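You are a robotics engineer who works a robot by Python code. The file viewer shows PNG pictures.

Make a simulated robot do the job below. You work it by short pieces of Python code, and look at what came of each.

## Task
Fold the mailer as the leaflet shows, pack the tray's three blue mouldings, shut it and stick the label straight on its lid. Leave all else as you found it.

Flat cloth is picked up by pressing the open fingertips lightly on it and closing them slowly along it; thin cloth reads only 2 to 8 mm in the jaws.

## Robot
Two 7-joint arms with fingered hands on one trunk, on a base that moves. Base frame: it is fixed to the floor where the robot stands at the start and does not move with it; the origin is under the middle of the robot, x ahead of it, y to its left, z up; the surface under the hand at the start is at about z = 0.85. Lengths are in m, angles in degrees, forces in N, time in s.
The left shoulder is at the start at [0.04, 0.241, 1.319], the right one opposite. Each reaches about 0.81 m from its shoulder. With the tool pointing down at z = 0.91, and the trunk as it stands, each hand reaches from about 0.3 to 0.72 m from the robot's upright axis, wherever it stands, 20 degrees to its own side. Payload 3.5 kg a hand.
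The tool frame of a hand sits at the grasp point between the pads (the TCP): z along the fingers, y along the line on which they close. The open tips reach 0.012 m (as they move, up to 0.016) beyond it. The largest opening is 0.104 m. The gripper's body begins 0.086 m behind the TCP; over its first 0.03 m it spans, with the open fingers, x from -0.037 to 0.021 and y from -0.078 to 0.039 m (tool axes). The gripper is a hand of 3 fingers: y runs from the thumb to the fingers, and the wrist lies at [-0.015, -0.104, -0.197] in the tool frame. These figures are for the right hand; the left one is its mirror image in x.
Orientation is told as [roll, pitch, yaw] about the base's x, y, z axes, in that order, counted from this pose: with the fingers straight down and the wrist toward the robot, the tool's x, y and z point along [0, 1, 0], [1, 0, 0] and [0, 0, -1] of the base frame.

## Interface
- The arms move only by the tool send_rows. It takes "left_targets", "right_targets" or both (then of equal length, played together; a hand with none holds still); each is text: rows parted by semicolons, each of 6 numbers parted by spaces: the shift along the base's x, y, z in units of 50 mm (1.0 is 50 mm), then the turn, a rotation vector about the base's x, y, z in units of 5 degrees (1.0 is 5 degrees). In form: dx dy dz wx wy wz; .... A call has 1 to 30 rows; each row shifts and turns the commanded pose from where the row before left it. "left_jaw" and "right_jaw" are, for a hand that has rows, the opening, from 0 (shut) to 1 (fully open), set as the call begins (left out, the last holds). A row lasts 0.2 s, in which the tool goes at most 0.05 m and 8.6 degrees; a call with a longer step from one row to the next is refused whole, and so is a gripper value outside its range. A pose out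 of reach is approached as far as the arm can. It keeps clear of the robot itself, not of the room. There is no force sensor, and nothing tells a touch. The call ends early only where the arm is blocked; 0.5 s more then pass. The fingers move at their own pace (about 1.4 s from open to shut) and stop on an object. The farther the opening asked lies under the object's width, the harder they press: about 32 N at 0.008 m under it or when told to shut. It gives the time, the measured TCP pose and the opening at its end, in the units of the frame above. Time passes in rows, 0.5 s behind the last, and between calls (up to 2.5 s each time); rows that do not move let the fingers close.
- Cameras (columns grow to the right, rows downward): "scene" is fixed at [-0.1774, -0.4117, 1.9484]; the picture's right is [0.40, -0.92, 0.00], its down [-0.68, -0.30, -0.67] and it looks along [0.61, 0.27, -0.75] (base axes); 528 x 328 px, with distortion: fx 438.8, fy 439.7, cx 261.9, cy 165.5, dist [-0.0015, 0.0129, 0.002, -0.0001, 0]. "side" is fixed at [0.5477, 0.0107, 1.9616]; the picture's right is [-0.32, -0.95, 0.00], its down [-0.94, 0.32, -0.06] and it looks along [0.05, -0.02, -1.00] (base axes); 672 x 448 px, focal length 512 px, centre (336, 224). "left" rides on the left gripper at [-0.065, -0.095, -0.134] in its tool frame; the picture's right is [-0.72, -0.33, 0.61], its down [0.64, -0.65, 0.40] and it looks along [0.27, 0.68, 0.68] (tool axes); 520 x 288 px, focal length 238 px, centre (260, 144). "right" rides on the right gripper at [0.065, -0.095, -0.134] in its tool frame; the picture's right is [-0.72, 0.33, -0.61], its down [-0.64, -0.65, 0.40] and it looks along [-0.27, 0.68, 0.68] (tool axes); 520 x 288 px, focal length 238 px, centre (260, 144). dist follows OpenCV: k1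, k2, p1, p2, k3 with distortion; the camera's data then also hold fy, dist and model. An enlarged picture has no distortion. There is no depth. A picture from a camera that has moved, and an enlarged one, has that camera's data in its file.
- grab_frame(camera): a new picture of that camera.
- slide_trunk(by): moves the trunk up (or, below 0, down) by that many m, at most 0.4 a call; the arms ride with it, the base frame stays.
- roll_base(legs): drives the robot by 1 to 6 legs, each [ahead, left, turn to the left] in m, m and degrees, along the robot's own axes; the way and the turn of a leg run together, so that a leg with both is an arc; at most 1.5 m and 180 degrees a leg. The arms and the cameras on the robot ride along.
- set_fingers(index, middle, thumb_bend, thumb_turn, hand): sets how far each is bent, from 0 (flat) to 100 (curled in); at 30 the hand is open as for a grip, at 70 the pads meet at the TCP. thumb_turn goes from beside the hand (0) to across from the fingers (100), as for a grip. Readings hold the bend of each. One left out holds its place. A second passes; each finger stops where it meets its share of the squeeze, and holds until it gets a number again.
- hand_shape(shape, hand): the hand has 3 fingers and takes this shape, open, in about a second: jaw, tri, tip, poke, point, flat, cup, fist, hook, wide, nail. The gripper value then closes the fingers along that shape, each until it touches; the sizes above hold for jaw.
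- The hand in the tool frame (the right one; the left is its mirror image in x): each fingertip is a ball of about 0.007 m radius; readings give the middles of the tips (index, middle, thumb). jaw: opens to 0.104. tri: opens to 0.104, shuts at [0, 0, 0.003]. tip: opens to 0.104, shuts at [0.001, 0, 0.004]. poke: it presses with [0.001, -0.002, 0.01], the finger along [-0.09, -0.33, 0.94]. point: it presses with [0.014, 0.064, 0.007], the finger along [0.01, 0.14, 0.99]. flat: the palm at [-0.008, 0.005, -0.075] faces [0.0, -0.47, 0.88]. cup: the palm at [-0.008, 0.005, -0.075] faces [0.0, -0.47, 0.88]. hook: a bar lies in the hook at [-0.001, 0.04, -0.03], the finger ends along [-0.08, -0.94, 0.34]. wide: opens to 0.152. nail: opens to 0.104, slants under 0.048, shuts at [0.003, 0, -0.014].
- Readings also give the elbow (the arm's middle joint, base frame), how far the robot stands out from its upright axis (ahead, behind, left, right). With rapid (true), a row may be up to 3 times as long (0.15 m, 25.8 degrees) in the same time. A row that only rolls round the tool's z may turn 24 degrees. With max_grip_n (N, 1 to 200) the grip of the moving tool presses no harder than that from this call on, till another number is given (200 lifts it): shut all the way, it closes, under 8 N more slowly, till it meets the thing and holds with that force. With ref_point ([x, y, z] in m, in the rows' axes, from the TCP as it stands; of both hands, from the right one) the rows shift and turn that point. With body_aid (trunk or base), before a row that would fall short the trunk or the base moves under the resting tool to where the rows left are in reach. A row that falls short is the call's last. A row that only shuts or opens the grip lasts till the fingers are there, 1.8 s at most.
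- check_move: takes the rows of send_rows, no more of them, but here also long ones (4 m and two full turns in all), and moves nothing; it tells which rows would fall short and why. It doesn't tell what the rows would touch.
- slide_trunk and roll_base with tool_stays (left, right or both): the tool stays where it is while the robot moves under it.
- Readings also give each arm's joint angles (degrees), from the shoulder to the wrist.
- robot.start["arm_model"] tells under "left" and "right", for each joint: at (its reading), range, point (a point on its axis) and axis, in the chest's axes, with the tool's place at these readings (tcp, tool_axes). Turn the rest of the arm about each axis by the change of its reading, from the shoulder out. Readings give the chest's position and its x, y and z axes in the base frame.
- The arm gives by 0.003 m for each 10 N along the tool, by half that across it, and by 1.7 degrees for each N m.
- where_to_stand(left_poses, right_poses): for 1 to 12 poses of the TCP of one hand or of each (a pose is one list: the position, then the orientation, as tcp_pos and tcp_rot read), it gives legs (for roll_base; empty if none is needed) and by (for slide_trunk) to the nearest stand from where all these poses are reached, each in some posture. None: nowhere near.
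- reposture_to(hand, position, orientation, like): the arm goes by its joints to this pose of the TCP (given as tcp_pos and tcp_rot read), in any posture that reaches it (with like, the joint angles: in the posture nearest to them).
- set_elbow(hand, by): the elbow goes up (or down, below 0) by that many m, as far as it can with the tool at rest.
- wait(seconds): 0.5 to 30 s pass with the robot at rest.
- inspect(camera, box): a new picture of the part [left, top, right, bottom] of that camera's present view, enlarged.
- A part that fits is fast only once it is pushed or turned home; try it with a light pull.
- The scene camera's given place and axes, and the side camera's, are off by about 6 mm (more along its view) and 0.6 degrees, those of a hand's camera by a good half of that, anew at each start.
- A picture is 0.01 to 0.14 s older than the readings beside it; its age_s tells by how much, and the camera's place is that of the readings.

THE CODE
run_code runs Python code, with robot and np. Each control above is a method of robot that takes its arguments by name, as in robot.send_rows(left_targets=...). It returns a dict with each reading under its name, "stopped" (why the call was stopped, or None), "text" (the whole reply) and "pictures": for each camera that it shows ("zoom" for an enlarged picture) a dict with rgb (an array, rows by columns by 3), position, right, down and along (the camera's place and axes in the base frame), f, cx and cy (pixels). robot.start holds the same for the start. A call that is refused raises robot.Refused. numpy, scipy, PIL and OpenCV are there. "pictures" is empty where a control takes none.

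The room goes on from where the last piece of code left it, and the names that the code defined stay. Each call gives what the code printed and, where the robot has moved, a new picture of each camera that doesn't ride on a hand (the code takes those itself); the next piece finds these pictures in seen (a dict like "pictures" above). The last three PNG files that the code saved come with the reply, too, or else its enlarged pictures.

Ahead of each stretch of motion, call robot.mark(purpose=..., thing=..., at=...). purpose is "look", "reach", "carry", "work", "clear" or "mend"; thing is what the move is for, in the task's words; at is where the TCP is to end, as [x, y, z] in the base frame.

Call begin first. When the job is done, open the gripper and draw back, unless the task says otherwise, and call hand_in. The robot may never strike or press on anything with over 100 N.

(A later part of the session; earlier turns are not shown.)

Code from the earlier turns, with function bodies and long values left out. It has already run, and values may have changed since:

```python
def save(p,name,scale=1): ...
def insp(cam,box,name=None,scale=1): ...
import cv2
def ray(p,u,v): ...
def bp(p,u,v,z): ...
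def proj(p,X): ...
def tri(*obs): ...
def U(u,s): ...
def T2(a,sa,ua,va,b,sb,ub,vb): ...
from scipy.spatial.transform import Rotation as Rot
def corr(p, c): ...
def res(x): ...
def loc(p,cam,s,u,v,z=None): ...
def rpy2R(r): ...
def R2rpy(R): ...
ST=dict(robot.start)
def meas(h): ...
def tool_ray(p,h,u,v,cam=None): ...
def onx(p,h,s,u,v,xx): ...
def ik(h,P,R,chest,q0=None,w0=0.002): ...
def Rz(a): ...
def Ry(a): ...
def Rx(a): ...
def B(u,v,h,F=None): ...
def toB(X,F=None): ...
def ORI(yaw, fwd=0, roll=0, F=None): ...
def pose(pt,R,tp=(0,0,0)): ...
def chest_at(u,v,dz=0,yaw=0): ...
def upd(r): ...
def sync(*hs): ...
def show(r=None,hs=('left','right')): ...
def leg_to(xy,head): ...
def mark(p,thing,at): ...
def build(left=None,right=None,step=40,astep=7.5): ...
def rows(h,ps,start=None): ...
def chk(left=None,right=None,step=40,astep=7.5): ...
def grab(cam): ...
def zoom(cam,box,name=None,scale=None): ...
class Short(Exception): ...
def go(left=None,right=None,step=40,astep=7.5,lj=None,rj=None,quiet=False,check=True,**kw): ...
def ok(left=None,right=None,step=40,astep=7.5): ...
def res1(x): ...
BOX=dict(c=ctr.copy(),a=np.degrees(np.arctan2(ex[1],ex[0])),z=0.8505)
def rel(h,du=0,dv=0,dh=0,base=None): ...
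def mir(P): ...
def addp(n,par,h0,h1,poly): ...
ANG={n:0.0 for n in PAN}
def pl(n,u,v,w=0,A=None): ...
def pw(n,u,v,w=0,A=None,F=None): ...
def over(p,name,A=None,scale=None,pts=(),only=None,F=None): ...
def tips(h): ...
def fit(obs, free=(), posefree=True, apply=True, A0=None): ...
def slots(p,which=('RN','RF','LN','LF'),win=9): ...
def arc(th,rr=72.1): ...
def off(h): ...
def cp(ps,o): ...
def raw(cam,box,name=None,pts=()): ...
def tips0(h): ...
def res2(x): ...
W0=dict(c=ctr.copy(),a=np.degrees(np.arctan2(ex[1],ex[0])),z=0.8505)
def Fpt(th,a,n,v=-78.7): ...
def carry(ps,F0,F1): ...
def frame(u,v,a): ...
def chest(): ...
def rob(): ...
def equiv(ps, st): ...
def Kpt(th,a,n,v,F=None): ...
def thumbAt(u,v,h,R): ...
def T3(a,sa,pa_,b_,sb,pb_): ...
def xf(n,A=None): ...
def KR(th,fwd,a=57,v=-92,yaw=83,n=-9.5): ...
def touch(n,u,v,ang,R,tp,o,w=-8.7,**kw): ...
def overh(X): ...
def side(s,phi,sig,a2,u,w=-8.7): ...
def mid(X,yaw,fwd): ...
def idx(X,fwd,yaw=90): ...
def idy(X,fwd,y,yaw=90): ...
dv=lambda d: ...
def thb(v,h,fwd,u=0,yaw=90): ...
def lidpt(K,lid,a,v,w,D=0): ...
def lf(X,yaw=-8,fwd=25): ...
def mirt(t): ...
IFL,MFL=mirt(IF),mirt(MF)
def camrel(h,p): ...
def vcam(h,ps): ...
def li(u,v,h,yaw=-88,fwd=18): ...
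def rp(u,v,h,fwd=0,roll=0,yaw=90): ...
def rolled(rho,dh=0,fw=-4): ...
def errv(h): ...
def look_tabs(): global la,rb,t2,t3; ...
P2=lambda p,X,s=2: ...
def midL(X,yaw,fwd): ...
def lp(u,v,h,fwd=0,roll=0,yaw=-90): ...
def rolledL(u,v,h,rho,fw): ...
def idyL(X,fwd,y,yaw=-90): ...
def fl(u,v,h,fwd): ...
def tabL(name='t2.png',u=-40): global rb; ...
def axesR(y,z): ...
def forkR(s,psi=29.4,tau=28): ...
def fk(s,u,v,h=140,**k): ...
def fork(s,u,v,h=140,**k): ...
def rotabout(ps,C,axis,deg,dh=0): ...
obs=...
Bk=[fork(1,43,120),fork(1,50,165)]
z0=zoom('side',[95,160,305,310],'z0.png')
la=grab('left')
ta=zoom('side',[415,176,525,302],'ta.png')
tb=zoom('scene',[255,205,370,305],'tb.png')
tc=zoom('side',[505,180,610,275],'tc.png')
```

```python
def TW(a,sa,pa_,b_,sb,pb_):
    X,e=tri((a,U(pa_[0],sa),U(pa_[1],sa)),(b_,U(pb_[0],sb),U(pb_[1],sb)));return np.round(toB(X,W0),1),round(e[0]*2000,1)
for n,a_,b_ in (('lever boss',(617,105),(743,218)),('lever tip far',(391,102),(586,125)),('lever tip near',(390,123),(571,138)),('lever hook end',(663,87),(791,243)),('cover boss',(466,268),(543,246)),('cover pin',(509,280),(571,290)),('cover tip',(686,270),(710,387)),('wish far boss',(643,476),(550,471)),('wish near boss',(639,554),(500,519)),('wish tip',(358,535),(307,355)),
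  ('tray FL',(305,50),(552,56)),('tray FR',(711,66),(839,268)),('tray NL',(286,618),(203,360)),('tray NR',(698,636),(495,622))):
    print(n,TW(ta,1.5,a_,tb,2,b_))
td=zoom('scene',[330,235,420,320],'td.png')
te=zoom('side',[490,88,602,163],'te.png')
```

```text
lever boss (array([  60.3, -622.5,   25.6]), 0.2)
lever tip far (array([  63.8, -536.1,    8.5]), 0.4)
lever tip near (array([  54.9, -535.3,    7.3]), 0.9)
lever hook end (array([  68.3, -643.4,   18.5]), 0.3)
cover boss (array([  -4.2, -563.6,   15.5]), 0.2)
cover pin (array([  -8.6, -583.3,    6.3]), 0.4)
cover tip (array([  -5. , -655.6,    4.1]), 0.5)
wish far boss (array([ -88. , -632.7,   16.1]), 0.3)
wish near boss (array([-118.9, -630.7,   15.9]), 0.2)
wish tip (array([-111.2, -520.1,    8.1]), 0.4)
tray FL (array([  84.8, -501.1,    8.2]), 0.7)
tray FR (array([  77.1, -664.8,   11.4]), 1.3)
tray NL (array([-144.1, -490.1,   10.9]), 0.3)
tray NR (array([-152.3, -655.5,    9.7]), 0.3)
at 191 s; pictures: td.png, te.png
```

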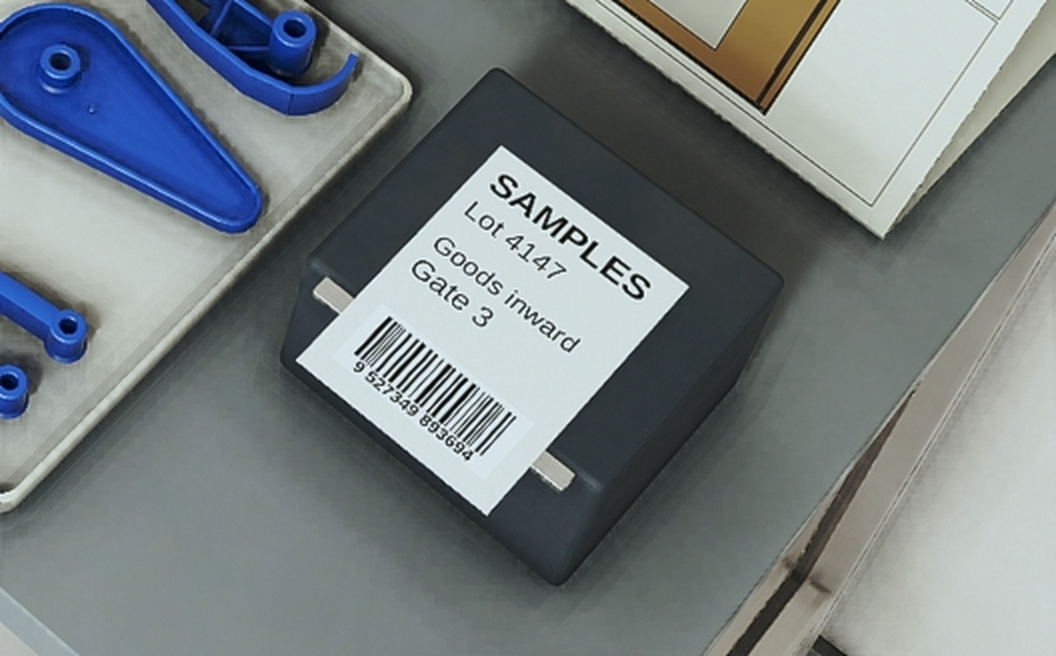

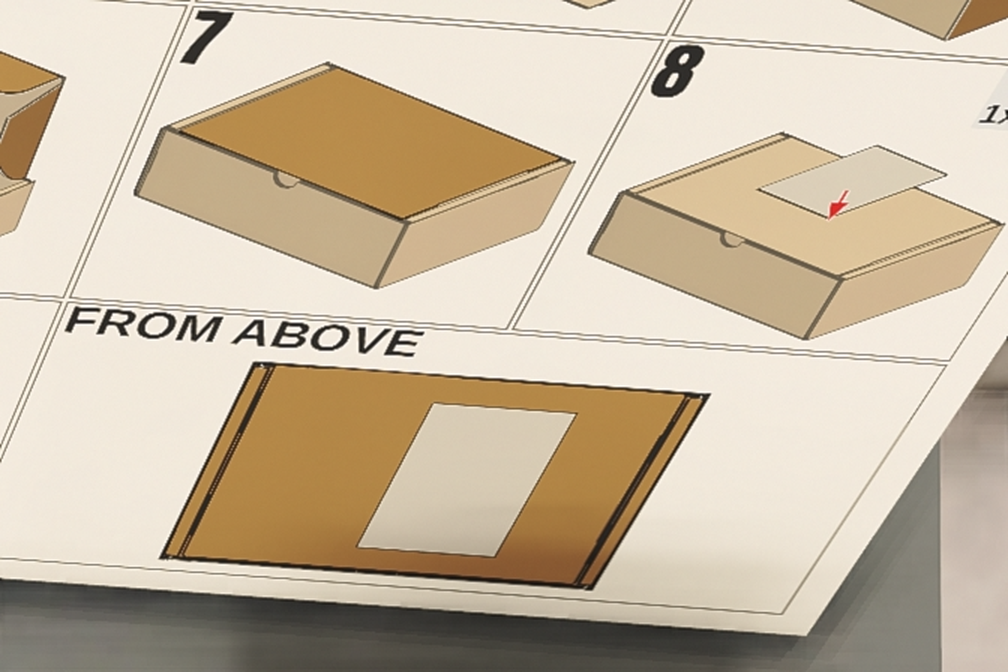

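```python
LC=[]
for n,a_,b_ in (('label FL',(412,170),(501,146)),('label FR',(677,181),(689,287)),('label NR',(670,577),(487,515)),('label NL',(405,566),(296,361)),('bar L',(364,479),(314,293)),('bar R',(709,494),(564,490)),('disp top NR',(739,465),(600,485)),('disp top FR',(745,93),(782,274)),('disp top FL',(341,78),(497,68))):
    r_=TW(tc,1.5,a_,td,2,b_);print(n,r_)
    if n.startswith('label'): LC.append(r_[0])
LC=np.array(LC);print(np.linalg.norm(LC[0]-LC[1]),np.linalg.norm(LC[1]-LC[2]))
Hh=cv2.getPerspectiveTransform(np.float32([(255,363),(709,395),(594,590),(161,557)]),np.float32([(77.7,118.8),(77.7,-118.8),(-77.7,-118.8),(-77.7,118.8)]))
Q=cv2.perspectiveTransform(np.float32([[(434,404),(577,414),(496,557),(357,547)]]),Hh)[0];print(np.round(Q,1),Q.mean(0))
```

```text
label FL (array([  37.6, -716.2,   73.1]), 0.1)
label FR (array([  34. , -792.2,   73.5]), 0.4)
label NR (array([ -79.7, -786.9,   73.4]), 0.2)
label NL (array([ -76.3, -711.2,   73. ]), 0.4)
bar L (array([ -51.2, -700.8,   71.5]), 0.0)
bar R (array([ -55.6, -799.9,   72. ]), 0.8)
disp top NR (array([ -47.4, -807.8,   74. ]), 0.7)
disp top FR (array([  59.4, -812.7,   73.3]), 0.5)
disp top FL (array([  64.6, -697.3,   70.9]), 0.2)
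76.08626682917226 113.82350372396732
[[ 56.7  16.8]
 [ 56.8 -58.3]
 [-57.4 -58. ]
 [-57.8  17.5]] [ -0.4320469 -20.513113 ]
at 191 s; pictures: none, as the robot has not moved
```

```python
obs=[(z0,1.5,418,595,'OL',-77.5,190.8,0),(z0,1.5,428,598,'F',-148.6,114.7,0),(z0,1.5,278,388,'DL',269,170,0),(z0,1.5,331,391,'DL',213.8,170,0),(z0,1.5,228,225,'lid',298,106.8,0),(z0,1.5,836,126,'K',149,-114.7,0),(z0,1.5,921,45,'DR',269,-170,0),(z0,1.5,756,77,'lid',298,-106.8,0),(z0,1.5,843,124,'OR',77.5,-190.8,0),
(la,2,830,327,'DL',269,170,0),(la,2,708,172,'DL',291.3,106.8,-1),(la,2,716,157,'lid',298,106.8,0),(la,2,562,418,'OL',77.5,190.8,0),(la,2,878,425,'F',-148.6,-114.7,0),(la,2,509,496,'OL',77.5,117.6,-1.2)]
ANG.update(DL=82)
fit(obs,('F','K','lid','OL','DL'))
over(z0,'z0.png');print(np.round(toB(np.r_[rob()[:2],0.85] if len(np.shape(rob()[0]))==0 else np.r_[rob()[0],0.85])))
```

```text
pose [-33.5 -72.7] 15.18 {'F': 87.8, 'K': 89.4, 'lid': -1.0, 'OL': 91.3, 'DL': 84.2} res mm [ 2.7 -0.3  0.2 -0.4  1.  -0.9 -1.2 -0.3  1.1 -0.9 -2.3  1.1  1.6 -0.   2.7  0.2 -1.6  0.6 -0.4 -0.3 -0.7  1.3  0.4  0.6 -3.1  2.3  0.7 -0.5 -1.2  1.3]
[-531954.  -25942.      -1.]
at 191 s; pictures: z0.png
```

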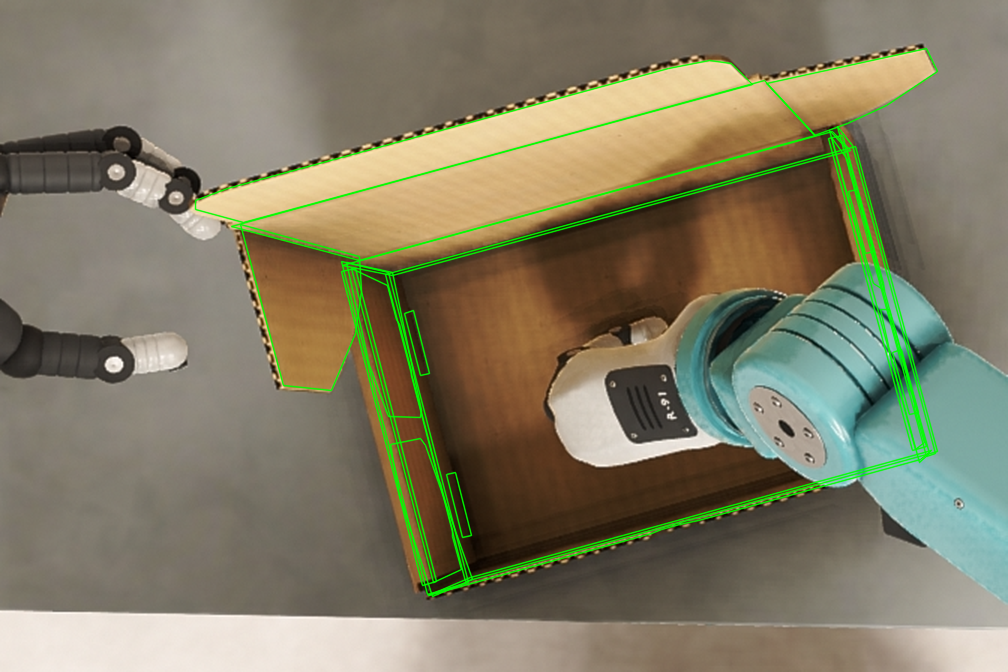

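```python
def stand(u,v,hd): return (*toB(B(u,v,0),W0)[:2],BOX['a']-W0['a']+hd)
def W(u,v,h): return B(u,v,h,W0)
def OW(yaw,fwd=0,roll=0): return ORI(yaw,fwd,roll,W0)
tests={'right':[('wish',(W(-106,-590,13),OW(0))),('cover',(W(-4,-570,13),OW(0))),('lever',(W(52,-605,18),OW(0,8))),('hover',(W(-90,-540,120),OW(5))),
 ('pl1',(B(-27,45,15),ORI(88))),('pl2',(B(15,-50,18),ORI(86))),('plhi',(B(0,0,130),ORI(88))),
 ('fork0',fork(-1,99,160,psi=20)),('forkA',fork(-1,102,198,psi=20)),('fork1',fork(-1,39,80)),
 ('tuck0',(B(82,-10,275),ORI(0,-5))),('tuck1',(B(25,-10,228),ORI(0,68))),('push0',(B(40,0,265),ORI(0,20))),('push1',(B(-65,0,95),ORI(0,20)))],
 'left':[('park',(B(-130,190,150),ORI(-45,5))),('hold',(B(-10,-15,13),ORI(-50,8))),('stop',pose(B(86,50,40),ORI(-95,8),IFL)),('stop2',(B(88,70,45),ORI(-100,35)))]}
for st in (stand(-470,10,4),stand(-485,0,8)):
    print('stand',np.round(st,1))
    for h in tests:
        for n,p_ in tests[h]:
            e_=equiv(p_,st);q,e,el=ik(h,*e_,chest(),ST[h+'_joint angles'])
            wr=e_[0]+e_[1]@np.array([-.015 if h=='right' else .015,-.104,-.197])
            print(h,n,np.round(q).astype(int),round(e,1),'wrist r',round(np.linalg.norm(wr[:2]-np.array(ST['robot x, y, heading'][:2]))*1000))
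```

```text
stand [-489.7 -186.1   19.2]
right wish [ 120  144 -131  130   47  -47   19] 0.0 wrist r 504
right cover [ 125  118 -140  118   43  -45   41] 0.0 wrist r 552
right lever [ 136  118 -145  107   45  -36   32] 0.0 wrist r 598
right hover [ 143  145 -118  142   60  -84   13] 3.0 wrist r 481
right pl1 [  87   24 -107   93   92  -34  -20] 0.0 wrist r 460
right pl2 [  89   36 -108   91  108  -36  -42] 0.0 wrist r 520
right plhi [ 102   32 -105   98  110  -43  -28] 0.0 wrist r 495
right fork0 [ 78  49 -88  64 159 -47 -20] 0.0 wrist r 671
right forkA [ 77  50 -86  58 159 -54 -22] 0.0 wrist r 695
right fork1 [ 80  48 -93  80 157 -39 -18] 0.0 wrist r 605
right tuck0 [ 121   19 -102   90   82  -78   76] 0.0 wrist r 467
right tuck1 [  27   14  -59  123  111   70 -116] 0.0 wrist r 276
right push0 [  81   16  -65  119   23 -113   74] 0.0 wrist r 346
right push1 [  37   14  -69  131  -23 -110   64] 0.0 wrist r 241
left park [ 85  71 -85 142  70 -51  26] 9.0 wrist r 383
left hold [ 50  18 -66 100  35 -57  17] 0.0 wrist r 397
left stop [  74    1  -35   11   79  -82 -102] 2.2 wrist r 655
left stop2 [  70    0  -31   11   99  -88 -109] 10.1 wrist r 658
stand [-501.6 -199.7   23.2]
right wish [ 114  145 -130  131   45  -44   24] 0.0 wrist r 499
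right cover [ 126  124 -137  119   43  -47   38] 0.0 wrist r 551
right lever [ 137  125 -141  108   45  -40   27] 0.0 wrist r 596
right hover [ 134  145 -114  142   62  -78   16] 5.0 wrist r 478
right pl1 [  87   27 -107   93   92  -34  -19] 0.0 wrist r 473
right pl2 [  89   39 -108   91  108  -36  -41] 0.0 wrist r 531
right plhi [ 102   36 -105   98  109  -43  -28] 0.0 wrist r 507
right fork0 [ 77  53 -88  65 160 -46 -20] 0.0 wrist r 678
right forkA [ 76  54 -86  59 161 -53 -23] 0.0 wrist r 701
right fork1 [ 80  51 -93  81 158 -38 -18] 0.0 wrist r 614
right tuck0 [ 120   22 -102   89   81  -79   76] 0.0 wrist r 481
right tuck1 [  27   15  -57  123  111   72 -116] 0.0 wrist r 289
right push0 [  81   20  -65  119   23 -113   75] 0.0 wrist r 360
right push1 [  42   17  -72  130  162  113 -109] 0.0 wrist r 255
left park [ 50  58 -45 139  65 -68  17] 0.0 wrist r 400
left hold [ 54  15 -69  93  40 -54  12] 0.0 wrist r 414
left stop [  74   -3  -22   11   64  -78 -103] 16.3 wrist r 673
left stop2 [  71   -4  -23   11   89  -84 -109] 23.8 wrist r 675
at 191 s; pictures: none, as the robot has not moved
```

```python
for st in (stand(-495,20,-7),stand(-490,45,-10)):
    print('stand',np.round(st,1))
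    for h in tests:
        for n,p_ in tests[h]:
            e_=equiv(p_,st);q,e,el=ik(h,*e_,chest(),[50,45,-50,110,40,-70,20])
            wr=e_[0]+e_[1]@np.array([-.015 if h=='right' else .015,-.104,-.197])
            print(h,n,np.round(q).astype(int),round(e,1),'wrist r',round(np.linalg.norm(wr[:2]-np.array(ST['robot x, y, heading'][:2]))*1000))
```

```text
stand [-516.4 -183.     8.2]
right wish [ 48 100 -84 124  23 -30  76] 0.0 wrist r 522
right cover [ 34  83 -53 107  44 -40  52] 0.0 wrist r 573
right lever [ 30  78 -45  95  45 -32  44] 0.0 wrist r 619
right hover [ -3  39  31 134  47 -96  11] 0.0 wrist r 500
right pl1 [ 57   2 -58  71  67 -72 -44] 0.0 wrist r 486
right pl2 [ 58  10 -50  67  72 -76 -55] 0.0 wrist r 546
right plhi [ 68   6 -50  76  75 -85 -40] 0.0 wrist r 521
right fork0 [ 77   8 -27  11  98 -76 -23] 2.8 wrist r 697
right forkA [ 77  12 -22  11  93 -77 -24] 8.5 wrist r 721
right fork1 [ 59   8 -22  50  88 -79  -4] 0.0 wrist r 632
right tuck0 [  89   -6  -52   67   38 -101   46] 0.0 wrist r 493
right tuck1 [ 46  12 -74 112 -58 -75  76] 0.0 wrist r 302
right push0 [  72    0  -56  104   11 -103   55] 0.0 wrist r 372
right push1 [ 40   7 -68 120 -17 -99  59] 0.0 wrist r 267
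left park [ 88  85 -88 142  77 -48  21] 18.0 wrist r 394
left hold [ 44  27 -58 105  32 -59  20] 0.0 wrist r 419
left stop [ 62  18 -30  37  79 -85 -89] 0.0 wrist r 675
left stop2 [  69   10  -21   11   94  -92 -109] 1.5 wrist r 677
stand [-518.2 -157.6    5.2]
right wish [ 45  98 -77 118  32 -27  66] 0.0 wrist r 543
right cover [ 33  78 -48 102  50 -41  41] 0.0 wrist r 592
right lever [ 33  72 -42  89  53 -33  29] 0.0 wrist r 638
right hover [  0  43  28 129  50 -92  10] 0.0 wrist r 521
right pl1 [ 57   2 -57  72  69 -74 -47] 0.0 wrist r 486
right pl2 [ 59   9 -50  65  73 -78 -59] 0.0 wrist r 550
right plhi [ 68   5 -50  75  76 -86 -43] 0.0 wrist r 523
right fork0 [ 77   7 -25  11  95 -75 -23] 8.8 wrist r 707
right forkA [ 77  10 -20  11  91 -76 -24] 15.1 wrist r 732
right fork1 [ 62   6 -21  43  87 -82  -8] 0.0 wrist r 640
right tuck0 [  89   -6  -52   68   39 -100   44] 0.0 wrist r 491
right tuck1 [ 44  13 -72 113 -57 -70  75] 0.0 wrist r 302
right push0 [  72    1  -56  105   13 -102   54] 0.0 wrist r 370
right push1 [ 39   9 -67 122 -16 -96  57] 0.0 wrist r 267
left park [ 90  83 -89 142  79 -49  23] 27.1 wrist r 373
left hold [ 43  27 -58 107  29 -61  24] 0.0 wrist r 411
left stop [ 57  23 -31  49  82 -83 -82] 0.0 wrist r 661
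left stop2 [ 57  13 -14  35  91 -91 -96] 0.0 wrist r 664
at 191 s; pictures: none, as the robot has not moved
```

```python
tests['right'][3]=('hover',(W(-70,-560,110),OW(-5)))
tests['right'][7:10]=[('fork0',fork(-1,99,160,psi=16,tau=32)),('forkA',fork(-1,100,195,psi=14,tau=32)),('fork1',fork(-1,39,80))]
tests['left']=[('park',(B(-70,200,150),ORI(-45,5))),('hold',(B(-10,-15,13),ORI(-50,8))),('stop',fork(1,20,132,45,tau=38))]
st=stand(-485,10,-3);print(np.round(st,1))
for h in tests:
    for n,p_ in tests[h]:
        e_=equiv(p_,st);q,e,el=ik(h,*e_,chest(),[50,45,-50,110,40,-70,20])
        print(h,n,np.round(q).astype(int),round(e,1))
Rhov=equiv(tests['right'][3][1],st);Lpark=equiv(tests['left'][0][1],st)
print(np.round(toB(Rhov[0],W0)),np.round(toB(Lpark[0],W0)),np.round(toB(Lpark[0])))
oR=np.array([0.0015,0.001,0.002])
Rw=[rp(-14,-8,100,0,-16),(B(-45,-190,135),ORI(40,0,-5)),Rhov]
Lw=[fork(1,20,200,140),None,Lpark];Lw[1]=((Lw[0][0]+Lpark[0])/2+np.array([0,0,.01]),Rot.from_rotvec(Rot.from_matrix(Lpark[1]@Lw[0][1].T).as_rotvec()/2).as_matrix()@Lw[0][1])
print(ok(Lw,Rw));print(leg_to(W(st[0],st[1],0),st[2]+W0['a']))
```

```text
[-504.2 -190.    12.2]
right wish [  60  107 -100  128   16  -29   82] 0.0
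right cover [ 39  92 -65 113  37 -35  66] 0.0
right lever [ -6  51  16 101  43 -53  14] 0.0
right hover [ 59 109 -75 136  46 -46  68] 0.0
right pl1 [ 56   8 -59  79  67 -71 -38] 0.0
right pl2 [ 56  17 -51  76  73 -75 -49] 0.0
right plhi [ 66  12 -51  84  75 -84 -34] 0.0
right fork0 [ 57  19 -19  54  86 -72   1] 0.0
right forkA [ 57  22 -17  53  88 -73  -1] 0.0
right fork1 [ 52  15 -23  64  90 -76   3] 0.0
right tuck0 [  87   -1  -51   75   38 -106   50] 0.0
right tuck1 [ 45  14 -75 115 -59 -79  74] 0.0
right push0 [  71    3  -55  109   10 -109   57] 0.0
right push1 [  38    8  -69  123  -20 -103   60] 0.0
left park [ 46  72 -41 136  68 -59  17] 0.0
left hold [ 45  25 -60 104  33 -59  17] 0.0
left stop [ 38  27 -22  73  89 -69  -5] 0.0
[-192. -455.  110.] [-125.  209.  150.] [-14. 296. 150.]
['every row is in reach']
[0.008496973301211441, -0.19549180902527444, 12.983158763786227]
at 191 s; pictures: scene, side
```

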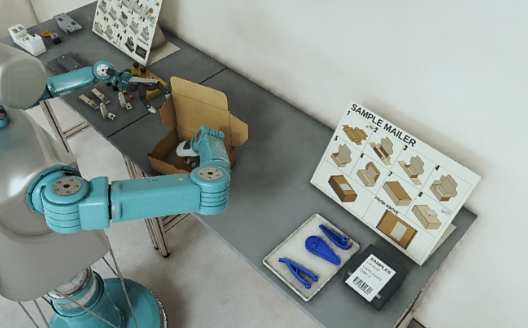

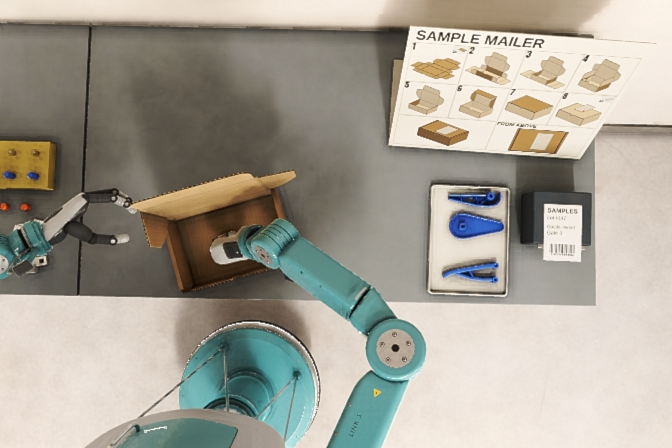

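```python
mark('clear','mailer',Rw[0][0])
go(Lw[:1],Rw[:1],step=30,check=False,quiet=True)
mark('reach','blue moulding (cover)',tests['right'][3][1][0])
go(Lw[1:],Rw[1:],step=48,astep=8.5,lj=0,rj=0.66,check=False)
r=upd(robot.roll_base(legs=[leg_to(W(st[0],st[1],0),st[2]+W0['a'])]));print(r['stopped'],np.round(rob(),1));sync();show()
print(np.round(toB(meas('right')[0],W0)))
rb=grab('right');save(rb,'r.png',2)
```

```text
left tcp [-14.8 296.7 146.8] gap 0.0002  err(meas-cmd) [-0.7  1.  -3.2] mm 0.5 deg q [ 44  72 -40 136  68 -59  17]
    tips [[-19.1, 290.1, 143.6], [-6.3, 304.0, 146.0], [-14.1, 296.0, 147.0]] [70.0, 73.0, 73.0, 100.0]
right tcp [-249.7 -324.6  117.8] gap 0.0683  err(meas-cmd) [3.4 2.7 7.8] mm 0.5 deg q [ 112  110 -115  136   50  -62   53]
    tips [[-212.3, -342.5, 114.2], [-220.9, -357.1, 114.0], [-285.0, -301.6, 115.4]] [44.0, 43.0, 45.0, 99.0]
None [-505.4 -191.4   11.9]
left tcp [-71.7 205.  147.4] gap 0.0002  err(meas-cmd) [0. 0. 0.] mm 0.0 deg q [ 44  72 -40 136  68 -59  17]
    tips [[-73.5, 195.1, 143.1], [-68.1, 211.6, 144.8], [-72.9, 203.4, 146.3]] [69.0, 72.0, 72.0, 100.0]
right tcp [-161.4 -454.1  116.4] gap 0.0683  err(meas-cmd) [0. 0. 0.] mm 0.0 deg q [ 112  110 -115  136   50  -62   53]
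    tips [[-121.0, -463.0, 112.9], [-126.0, -479.3, 112.6], [-201.0, -439.7, 114.0]] [44.0, 43.0, 45.0, 99.0]
[ -70. -553.  116.]
at 199 s; pictures: scene, side, r.png
```

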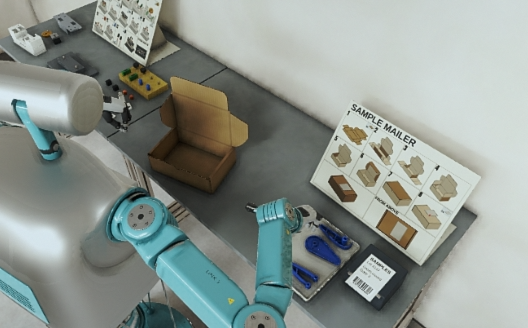

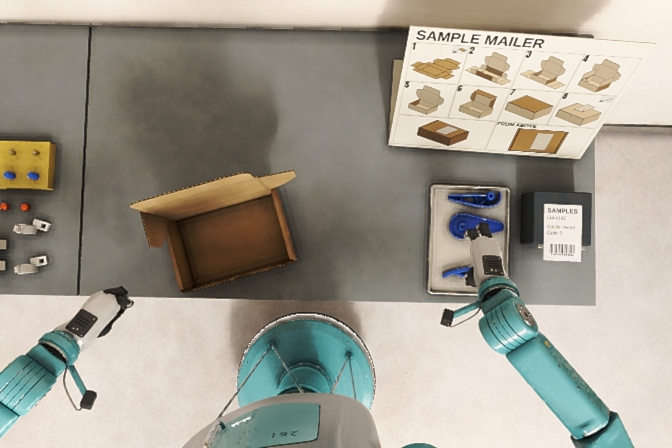

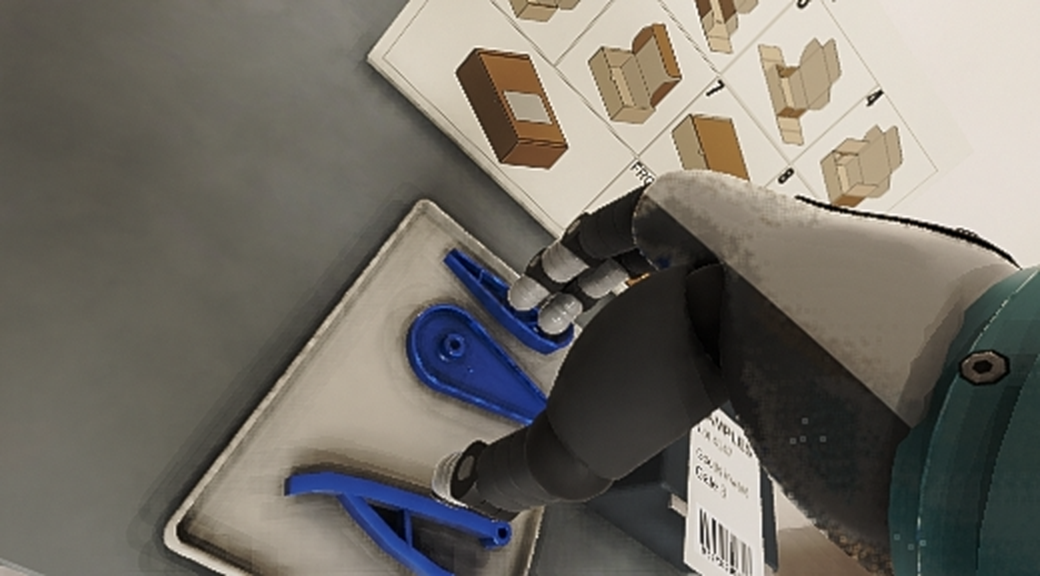

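```python
ra=zoom('right',[190,115,300,220],'ra.png')
rc=zoom('right',[130,215,270,288],'rc.png')
z0=zoom('side',[115,155,325,305],'z0.png')
```

```text
at 202 s; pictures: ra.png, rc.png, z0.png
```

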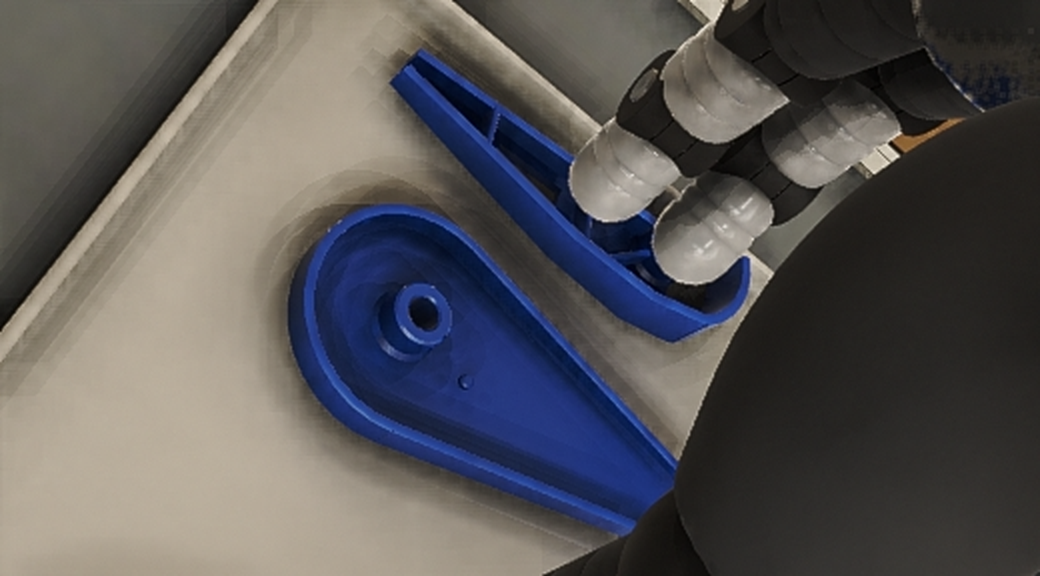

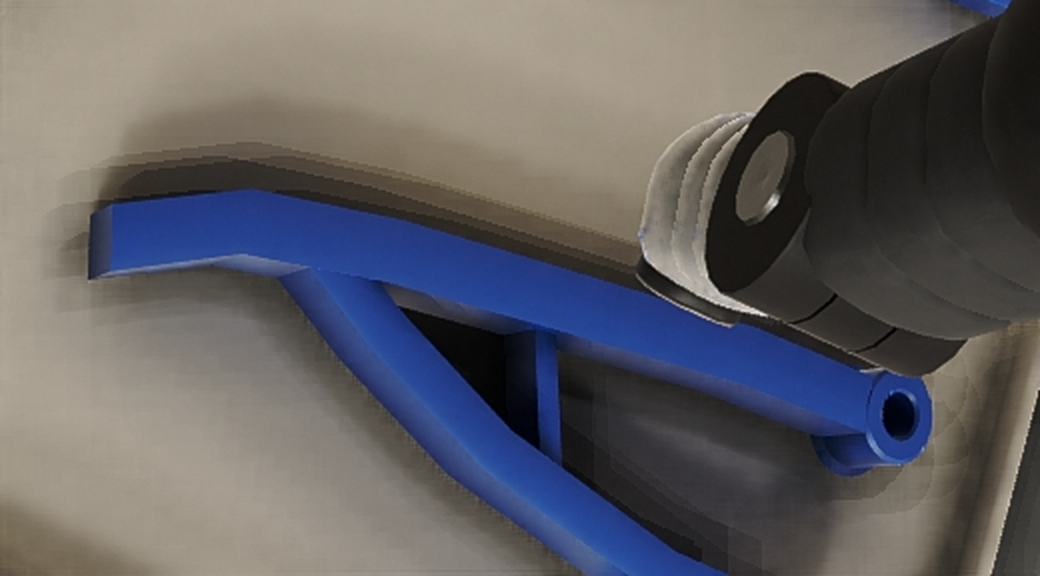

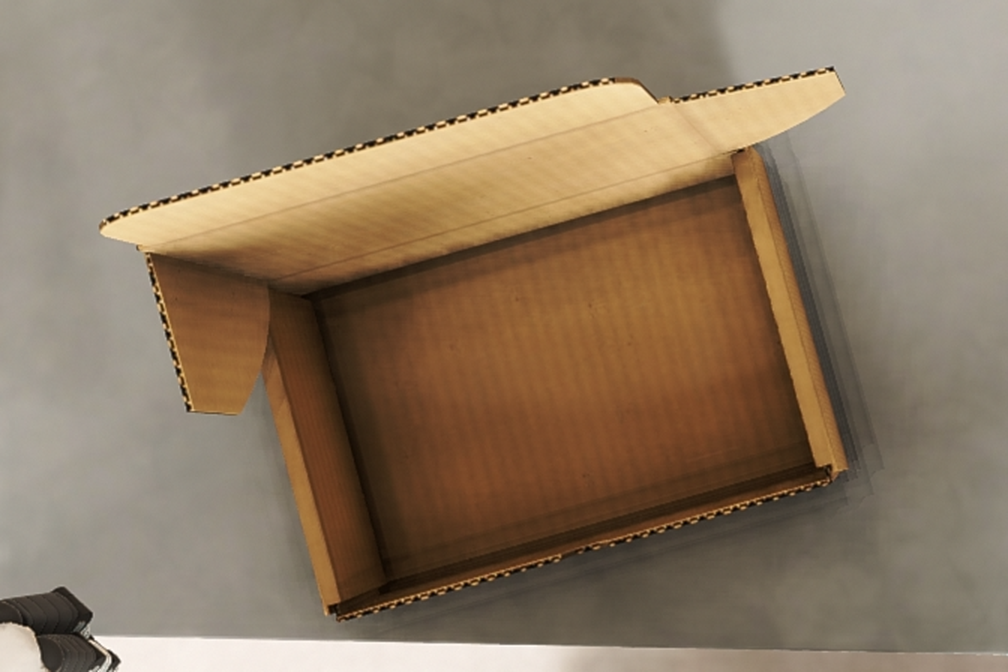

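```python
for n,a_,p_,b_ in (('cover boss',(466,268),ra,(423,313)),('cover pin',(509,280),ra,(465,381)),('lever tip far',(391,102),ra,(424,50)),('lever tip near',(390,123),ra,(405,68)),('lever rib1 far',(453,104),ra,(498,106)),('lever rib1 near',(457,133),ra,(490,140)),('lever hook',(663,87),ra,(744,258)),('wish far boss',(643,476),rc,(900,415)),('wish brace far',(504,505),rc,(546,331)),('wish bend',(403,507),rc,(251,190))):
    print(n,TW(ta,1.5,a_,p_,2,b_))
def bW(p,s,x,y,h): return np.round(toB(bp(p,U(x,s),U(y,s),W0['z']+h/1000),W0),1)
for h in(8,11,14):
    print(h,'cover near rim top: hand',bW(ra,2,390,431,h),bW(ra,2,520,485,h),'side',bW(ta,1.5,470,333,h),bW(ta,1.5,560,317,h),'far rim: hand',bW(ra,2,470,242,h),'side',bW(ta,1.5,490,203,h),bW(ta,1.5,560,219,h))
print('cover foot',bW(ra,2,372,440,2.5),'lever near rib foot',bW(ra,2,580,285,2.5),bW(ra,2,672,342,2.5))
for h in (12,16,20): print(h,'lever near rib top: hand',bW(ra,2,600,255,h),bW(ra,2,700,318,h),'side',bW(ta,1.5,520,153,h),bW(ta,1.5,560,160,h),bW(ta,1.5,595,162,h),'far rib',bW(ta,1.5,560,101,h))
print('wish',bW(ta,1.5,540,479,13),bW(ta,1.5,540,557,13),bW(ta,1.5,575,473,13),bW(ta,1.5,575,560,13))
obs=[(z0,1.5,327,614,'OL',-77.5,190.8,0),(z0,1.5,338,619,'F',-148.6,114.7,0),(z0,1.5,833,481,'F',-148.6,-114.7,0),(z0,1.5,834,471,'OR',-77.5,-190.8,0),(z0,1.5,846,469,'OR',-77.5,-117.6,-1.2),(z0,1.5,188,411,'DL',269,170,0),(z0,1.5,239,414,'DL',213.8,170,0),(z0,1.5,139,247,'lid',298,106.8,0),(z0,1.5,745,147,'K',149,-114.7,0),(z0,1.5,833,68,'DR',269,-170,0),(z0,1.5,666,99,'lid',298,-106.8,0),(z0,1.5,753,146,'OR',77.5,-190.8,0),(z0,1.5,307,296,'IL',70.7,267.7,-1.2)][:12]
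fit(obs,('F','K','lid','OL','OR','DL'))
```

```text
cover boss (array([  -4.4, -564.2,   15.6]), 1.5)
cover pin (array([  -9. , -582.9,    9.3]), 1.1)
lever tip far (array([  63.3, -536.4,   11.9]), 2.5)
lever tip near (array([  54.8, -535.2,   11.7]), 1.0)
lever rib1 far (array([  62.1, -560.6,   13.5]), 1.5)
lever rib1 near (array([  50.3, -562. ,   14.5]), 1.8)
lever hook (array([  68. , -643.4,   19.5]), 0.8)
wish far boss (array([ -88.4, -632.8,   18.2]), 1.7)
wish brace far (array([ -99.5, -577.8,   14. ]), 0.8)
wish bend (array([-100. , -536.2,   11.1]), 2.8)
8 cover near rim top: hand [ -29.3 -571.9    8. ] [ -23.1 -606.5    8. ] side [ -30.2 -566.5    8. ] [ -23.9 -603.1    8. ] far rim: hand [  25.4 -571.4    8. ] side [  22.5 -575.5    8. ] [  15.9 -603.8    8. ]
11 cover near rim top: hand [ -30.9 -570.8   11. ] [ -24.8 -604.9   11. ] side [ -30.3 -565.8   11. ] [ -24.  -602.2   11. ] far rim: hand [  23.1 -570.3   11. ] side [  22.2 -574.8   11. ] [  15.7 -603.    11. ]
14 cover near rim top: hand [ -32.5 -569.6   14. ] [ -26.5 -603.3   14. ] side [ -30.3 -565.    14. ] [ -24.  -601.3   14. ] far rim: hand [  20.8 -569.1   14. ] side [  22. -574.   14.] [  15.5 -602.1   14. ]
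cover foot [ -30.5 -571.     2.5] lever near rib foot [  39.3 -606.8    2.5] [  42.1 -639.3    2.5]
12 lever near rib top: hand [  43.6 -604.5   12. ] [  46.9 -639.8   12. ] side [  42.4 -587.    12. ] [  39.5 -603.1   12. ] [  38.6 -617.3   12. ] far rib [  63.4 -603.6   12. ]
16 lever near rib top: hand [  40.2 -602.4   16. ] [  43.4 -637.1   16. ] side [  42.  -585.9   16. ] [  39.1 -602.    16. ] [  38.3 -616.1   16. ] far rib [  63.  -602.4   16. ]
20 lever near rib top: hand [  36.8 -600.4   20. ] [  40.  -634.4   20. ] side [  41.7 -584.8   20. ] [  38.8 -600.8   20. ] [  37.9 -614.9   20. ] far rib [  62.6 -601.3   20. ]
wish [ -89.  -592.4   13. ] [-120.2 -591.8   13. ] [ -86.7 -606.5   13. ] [-121.4 -605.8   13. ]
pose [-31.5 -71.7] 15.29 {'F': 86.6, 'K': 90.6, 'lid': -1.9, 'OL': 89.3, 'OR': 88.6, 'DL': 83.9} res mm [ 0.   0.2 -0.1 -0.1 -1.2  0.5  1.9  0.6  1.3  0.4  0.6 -0.7 -0.8 -0.3  0.3 -0.2 -2.5  1.1  0.2 -0.4  2.2  0.5 -2.1 -1.5]
at 202 s; pictures: none, as the robot has not moved
```

```python
def upz(ps,dz): return (ps[0]+np.array([0,0,dz/1000]),ps[1])
def showW(h='right'):
    P,R=meas(h);print(h,'W0 tcp',np.round(toB(P,W0),1),'gap',ST[h+'_finger_gap'],'tips',[np.round(toB(t,W0),1).tolist() for t in tips(h)],ST[h+'_bend'],'off',np.round(off(h)*1000,1),'q',np.round(ST[h+'_joint angles']))
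G1=(W(50,-619,19.5),OW(0,8))
mark('reach','blue moulding (lever)',G1[0])
go(None,[(W(25,-608,72),OW(-1,6)),upz(G1,24)],step=[45,30],rj=0.385,quiet=True);showW()
rb=grab('right');over(rb,'r.png',pts=[W(60.3,-622.5,25.6),W(38,-616,17),W(-4.3,-564,15.6)]+tips('right'),only=('T',))
```

```text
right W0 tcp [  49.8 -617.7   42.4] gap 0.0385 tips [[76.1, -611.3, 41.3], [77.1, -629.0, 42.2], [22.9, -617.8, 35.2]] [55.0, 55.0, 55.0, 100.0] off [ 0.2  1.3 -1.1] q [ 105.   92. -126.  102.   44.  -26.   54.]
at 204 s; pictures: scene, side, r.png
```

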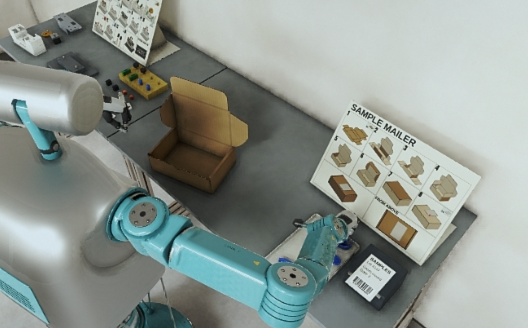

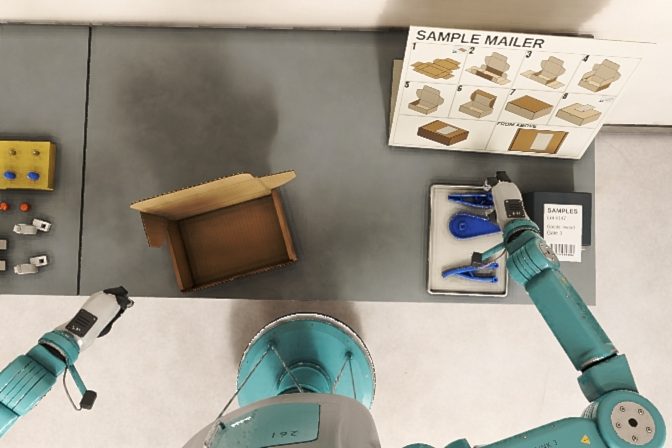

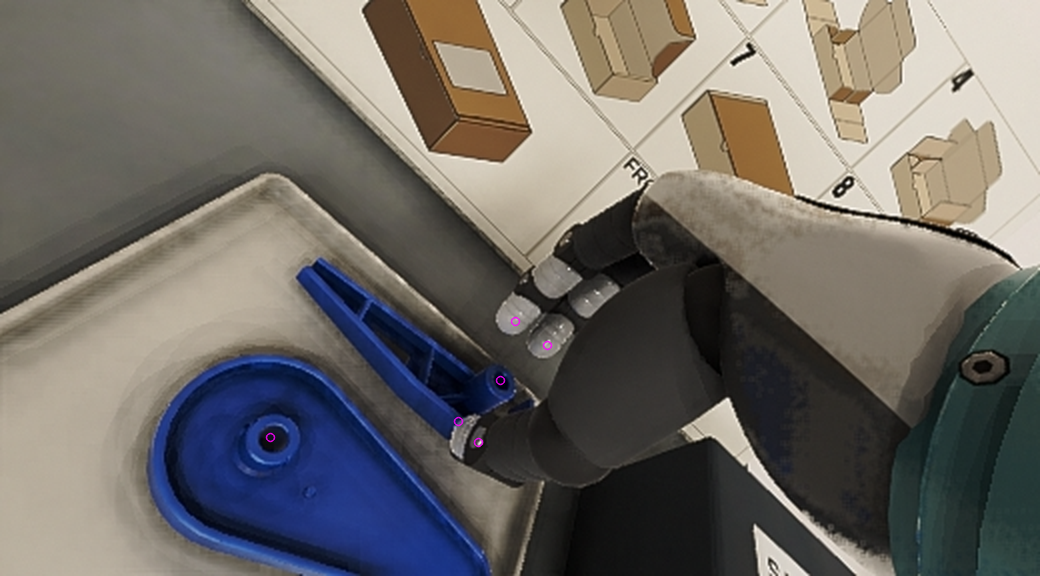

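```python
o=off('right')
go(None,[cp(G1,o)],step=12,quiet=True,check=False);showW()
go(None,[None],rj=0,max_grip_n=14,quiet=True,check=False);showW()
mark('carry','blue moulding (lever)',B(21,62,20))
go(None,[cp(upz(G1,45),o)],step=23,quiet=True,check=False);showW()
rb=grab('right');save(rb,'r.png',2)
```

```text
right W0 tcp [  50.2 -619.4   19.1] gap 0.0385 tips [[76.6, -613.1, 18.0], [77.6, -630.8, 18.9], [23.3, -619.5, 11.9]] [55.0, 55.0, 55.0, 100.0] off [ 0.3  0.9 -1.5] q [ 102.   89. -129.   99.   36.  -22.   63.]
right W0 tcp [  50.1 -619.2   19.4] gap 0.0237 tips [[65.1, -612.5, 17.7], [70.0, -630.6, 17.6], [28.1, -618.6, 13.5]] [65.0, 60.0, 60.0, 100.0] off [ 0.2  1.1 -1.2] q [ 102.   89. -129.   99.   36.  -22.   63.]
right W0 tcp [  51.3 -619.8   64.3] gap 0.022 tips [[65.3, -613.9, 63.4], [72.6, -630.1, 62.9], [32.0, -618.7, 58.1]] [66.0, 59.0, 61.0, 100.0] off [ 1.2  0.2 -1.3] q [ 105.   94. -122.  103.   50.  -29.   46.]
at 210 s; pictures: scene, side, r.png
```

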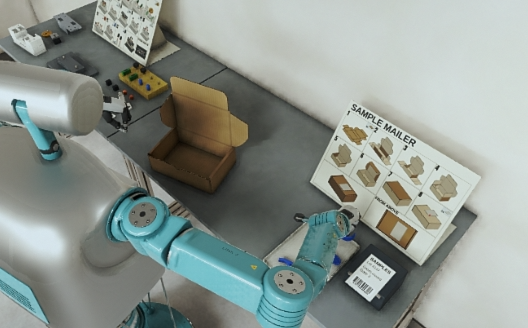

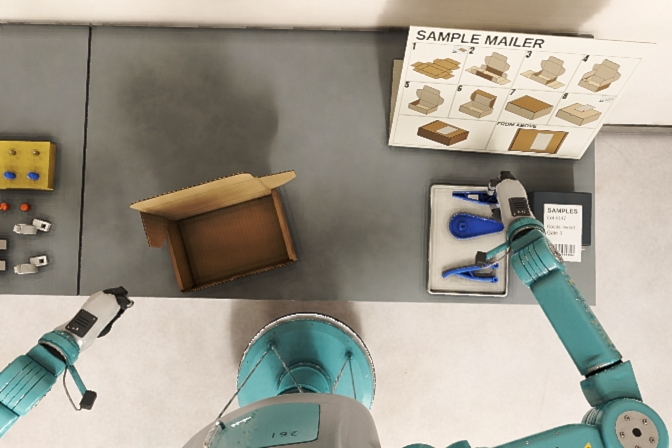

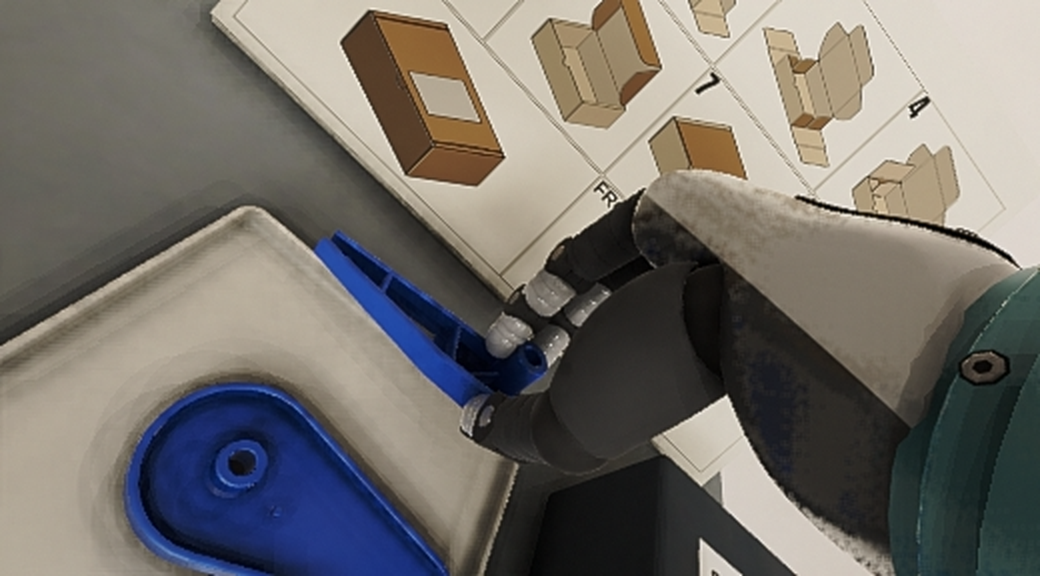

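```python
s1=zoom('side',[440,170,520,224],'s1.png');r1=zoom('right',[145,105,295,215],'r1.png')
```

```text
at 212 s; pictures: s1.png, r1.png
```

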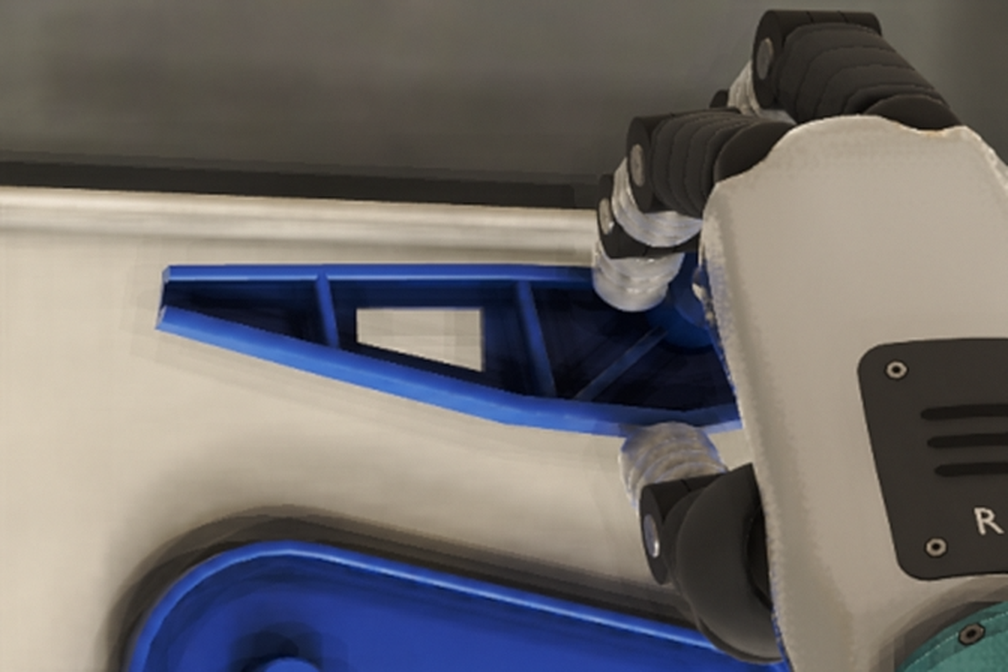

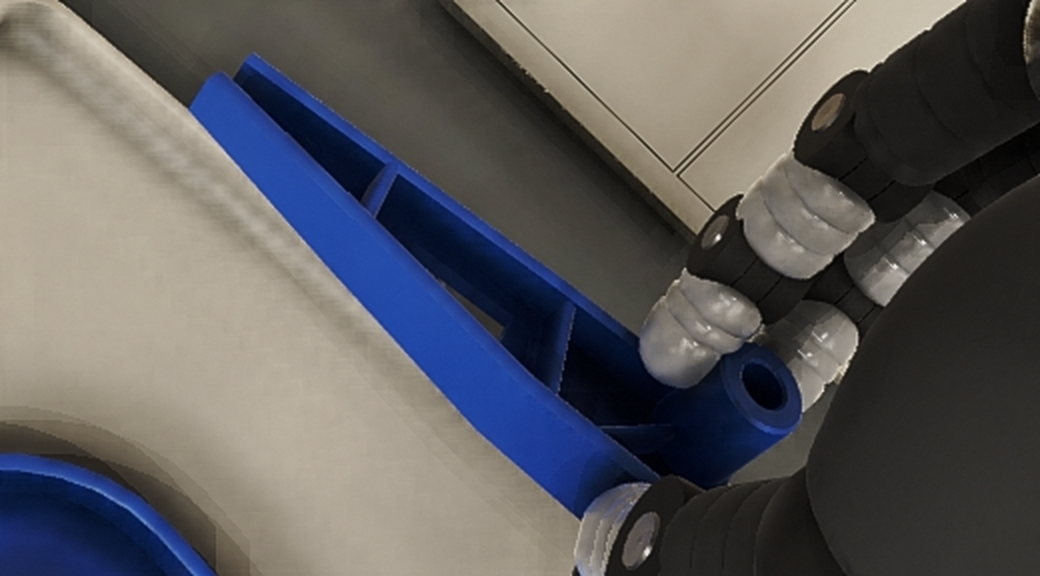

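```python
for n,a_,b_ in (('tip far',(170,272),(254,57)),('tip near',(165,312),(220,75)),('rib1 far',(322,277),(396,165)),('rib1 near',(333,348),(371,212)),('rib2 far',(522,284),(570,306)),('rib2 near',(547,396),(551,392))):
    print(n,TW(s1,1.5,a_,r1,2,b_))
print('rib2 on tray',TW(ta,1.5,(533,106),tb,2,(690,196)),TW(ta,1.5,(546,150),tb,2,(671,226)))
```

```text
tip far (array([  66.3, -537.2,   50.6]), 3.0)
tip near (array([  59.6, -536. ,   50.7]), 2.7)
rib1 far (array([  64.8, -561.7,   53.9]), 2.7)
rib1 near (array([  52.7, -562.8,   56.2]), 2.8)
rib2 far (array([  62.9, -594.2,   56.5]), 2.5)
rib2 near (array([  43.7, -596.3,   61.2]), 1.8)
rib2 on tray (array([  62.4, -593.7,   10.8]), 2.2) (array([  43.8, -597.7,   12.2]), 0.6)
at 212 s; pictures: none, as the robot has not moved
```

```python
P1=(B(18,60,22),ORI(86,15))
Cw=[(W(35,-580,115),OW(8,10)),(B(-35,-290,130),ORI(35,13)),(B(-5,-90,125),ORI(74,15)),(B(15,45,110),ORI(86,15)),upz(P1,30)]
print(ok(None,Cw+[P1]))
go(None,[cp(p_,o) for p_ in Cw],step=[45,48,48,40,30],astep=8.5,check=False)
o=off('right');print(o*1000)
rb=grab('right');over(rb,'r.png',pts=tips('right'),only=('base','F'))
```

```text
['every row is in reach']
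right tcp [18.4 56.  53.7] gap 0.0222  err(meas-cmd) [ 0.5 -2.7  0.6] mm 0.2 deg q [ 80  15 -93  70 119 -39 -57]
    tips [[13.3, 69.4, 53.1], [31.7, 77.0, 55.1], [16.7, 38.2, 45.6]] [66.0, 60.0, 60.0, 100.0]
[ 0.35188084 -2.71458822  0.6       ]
at 219 s; pictures: scene, side, r.png
```

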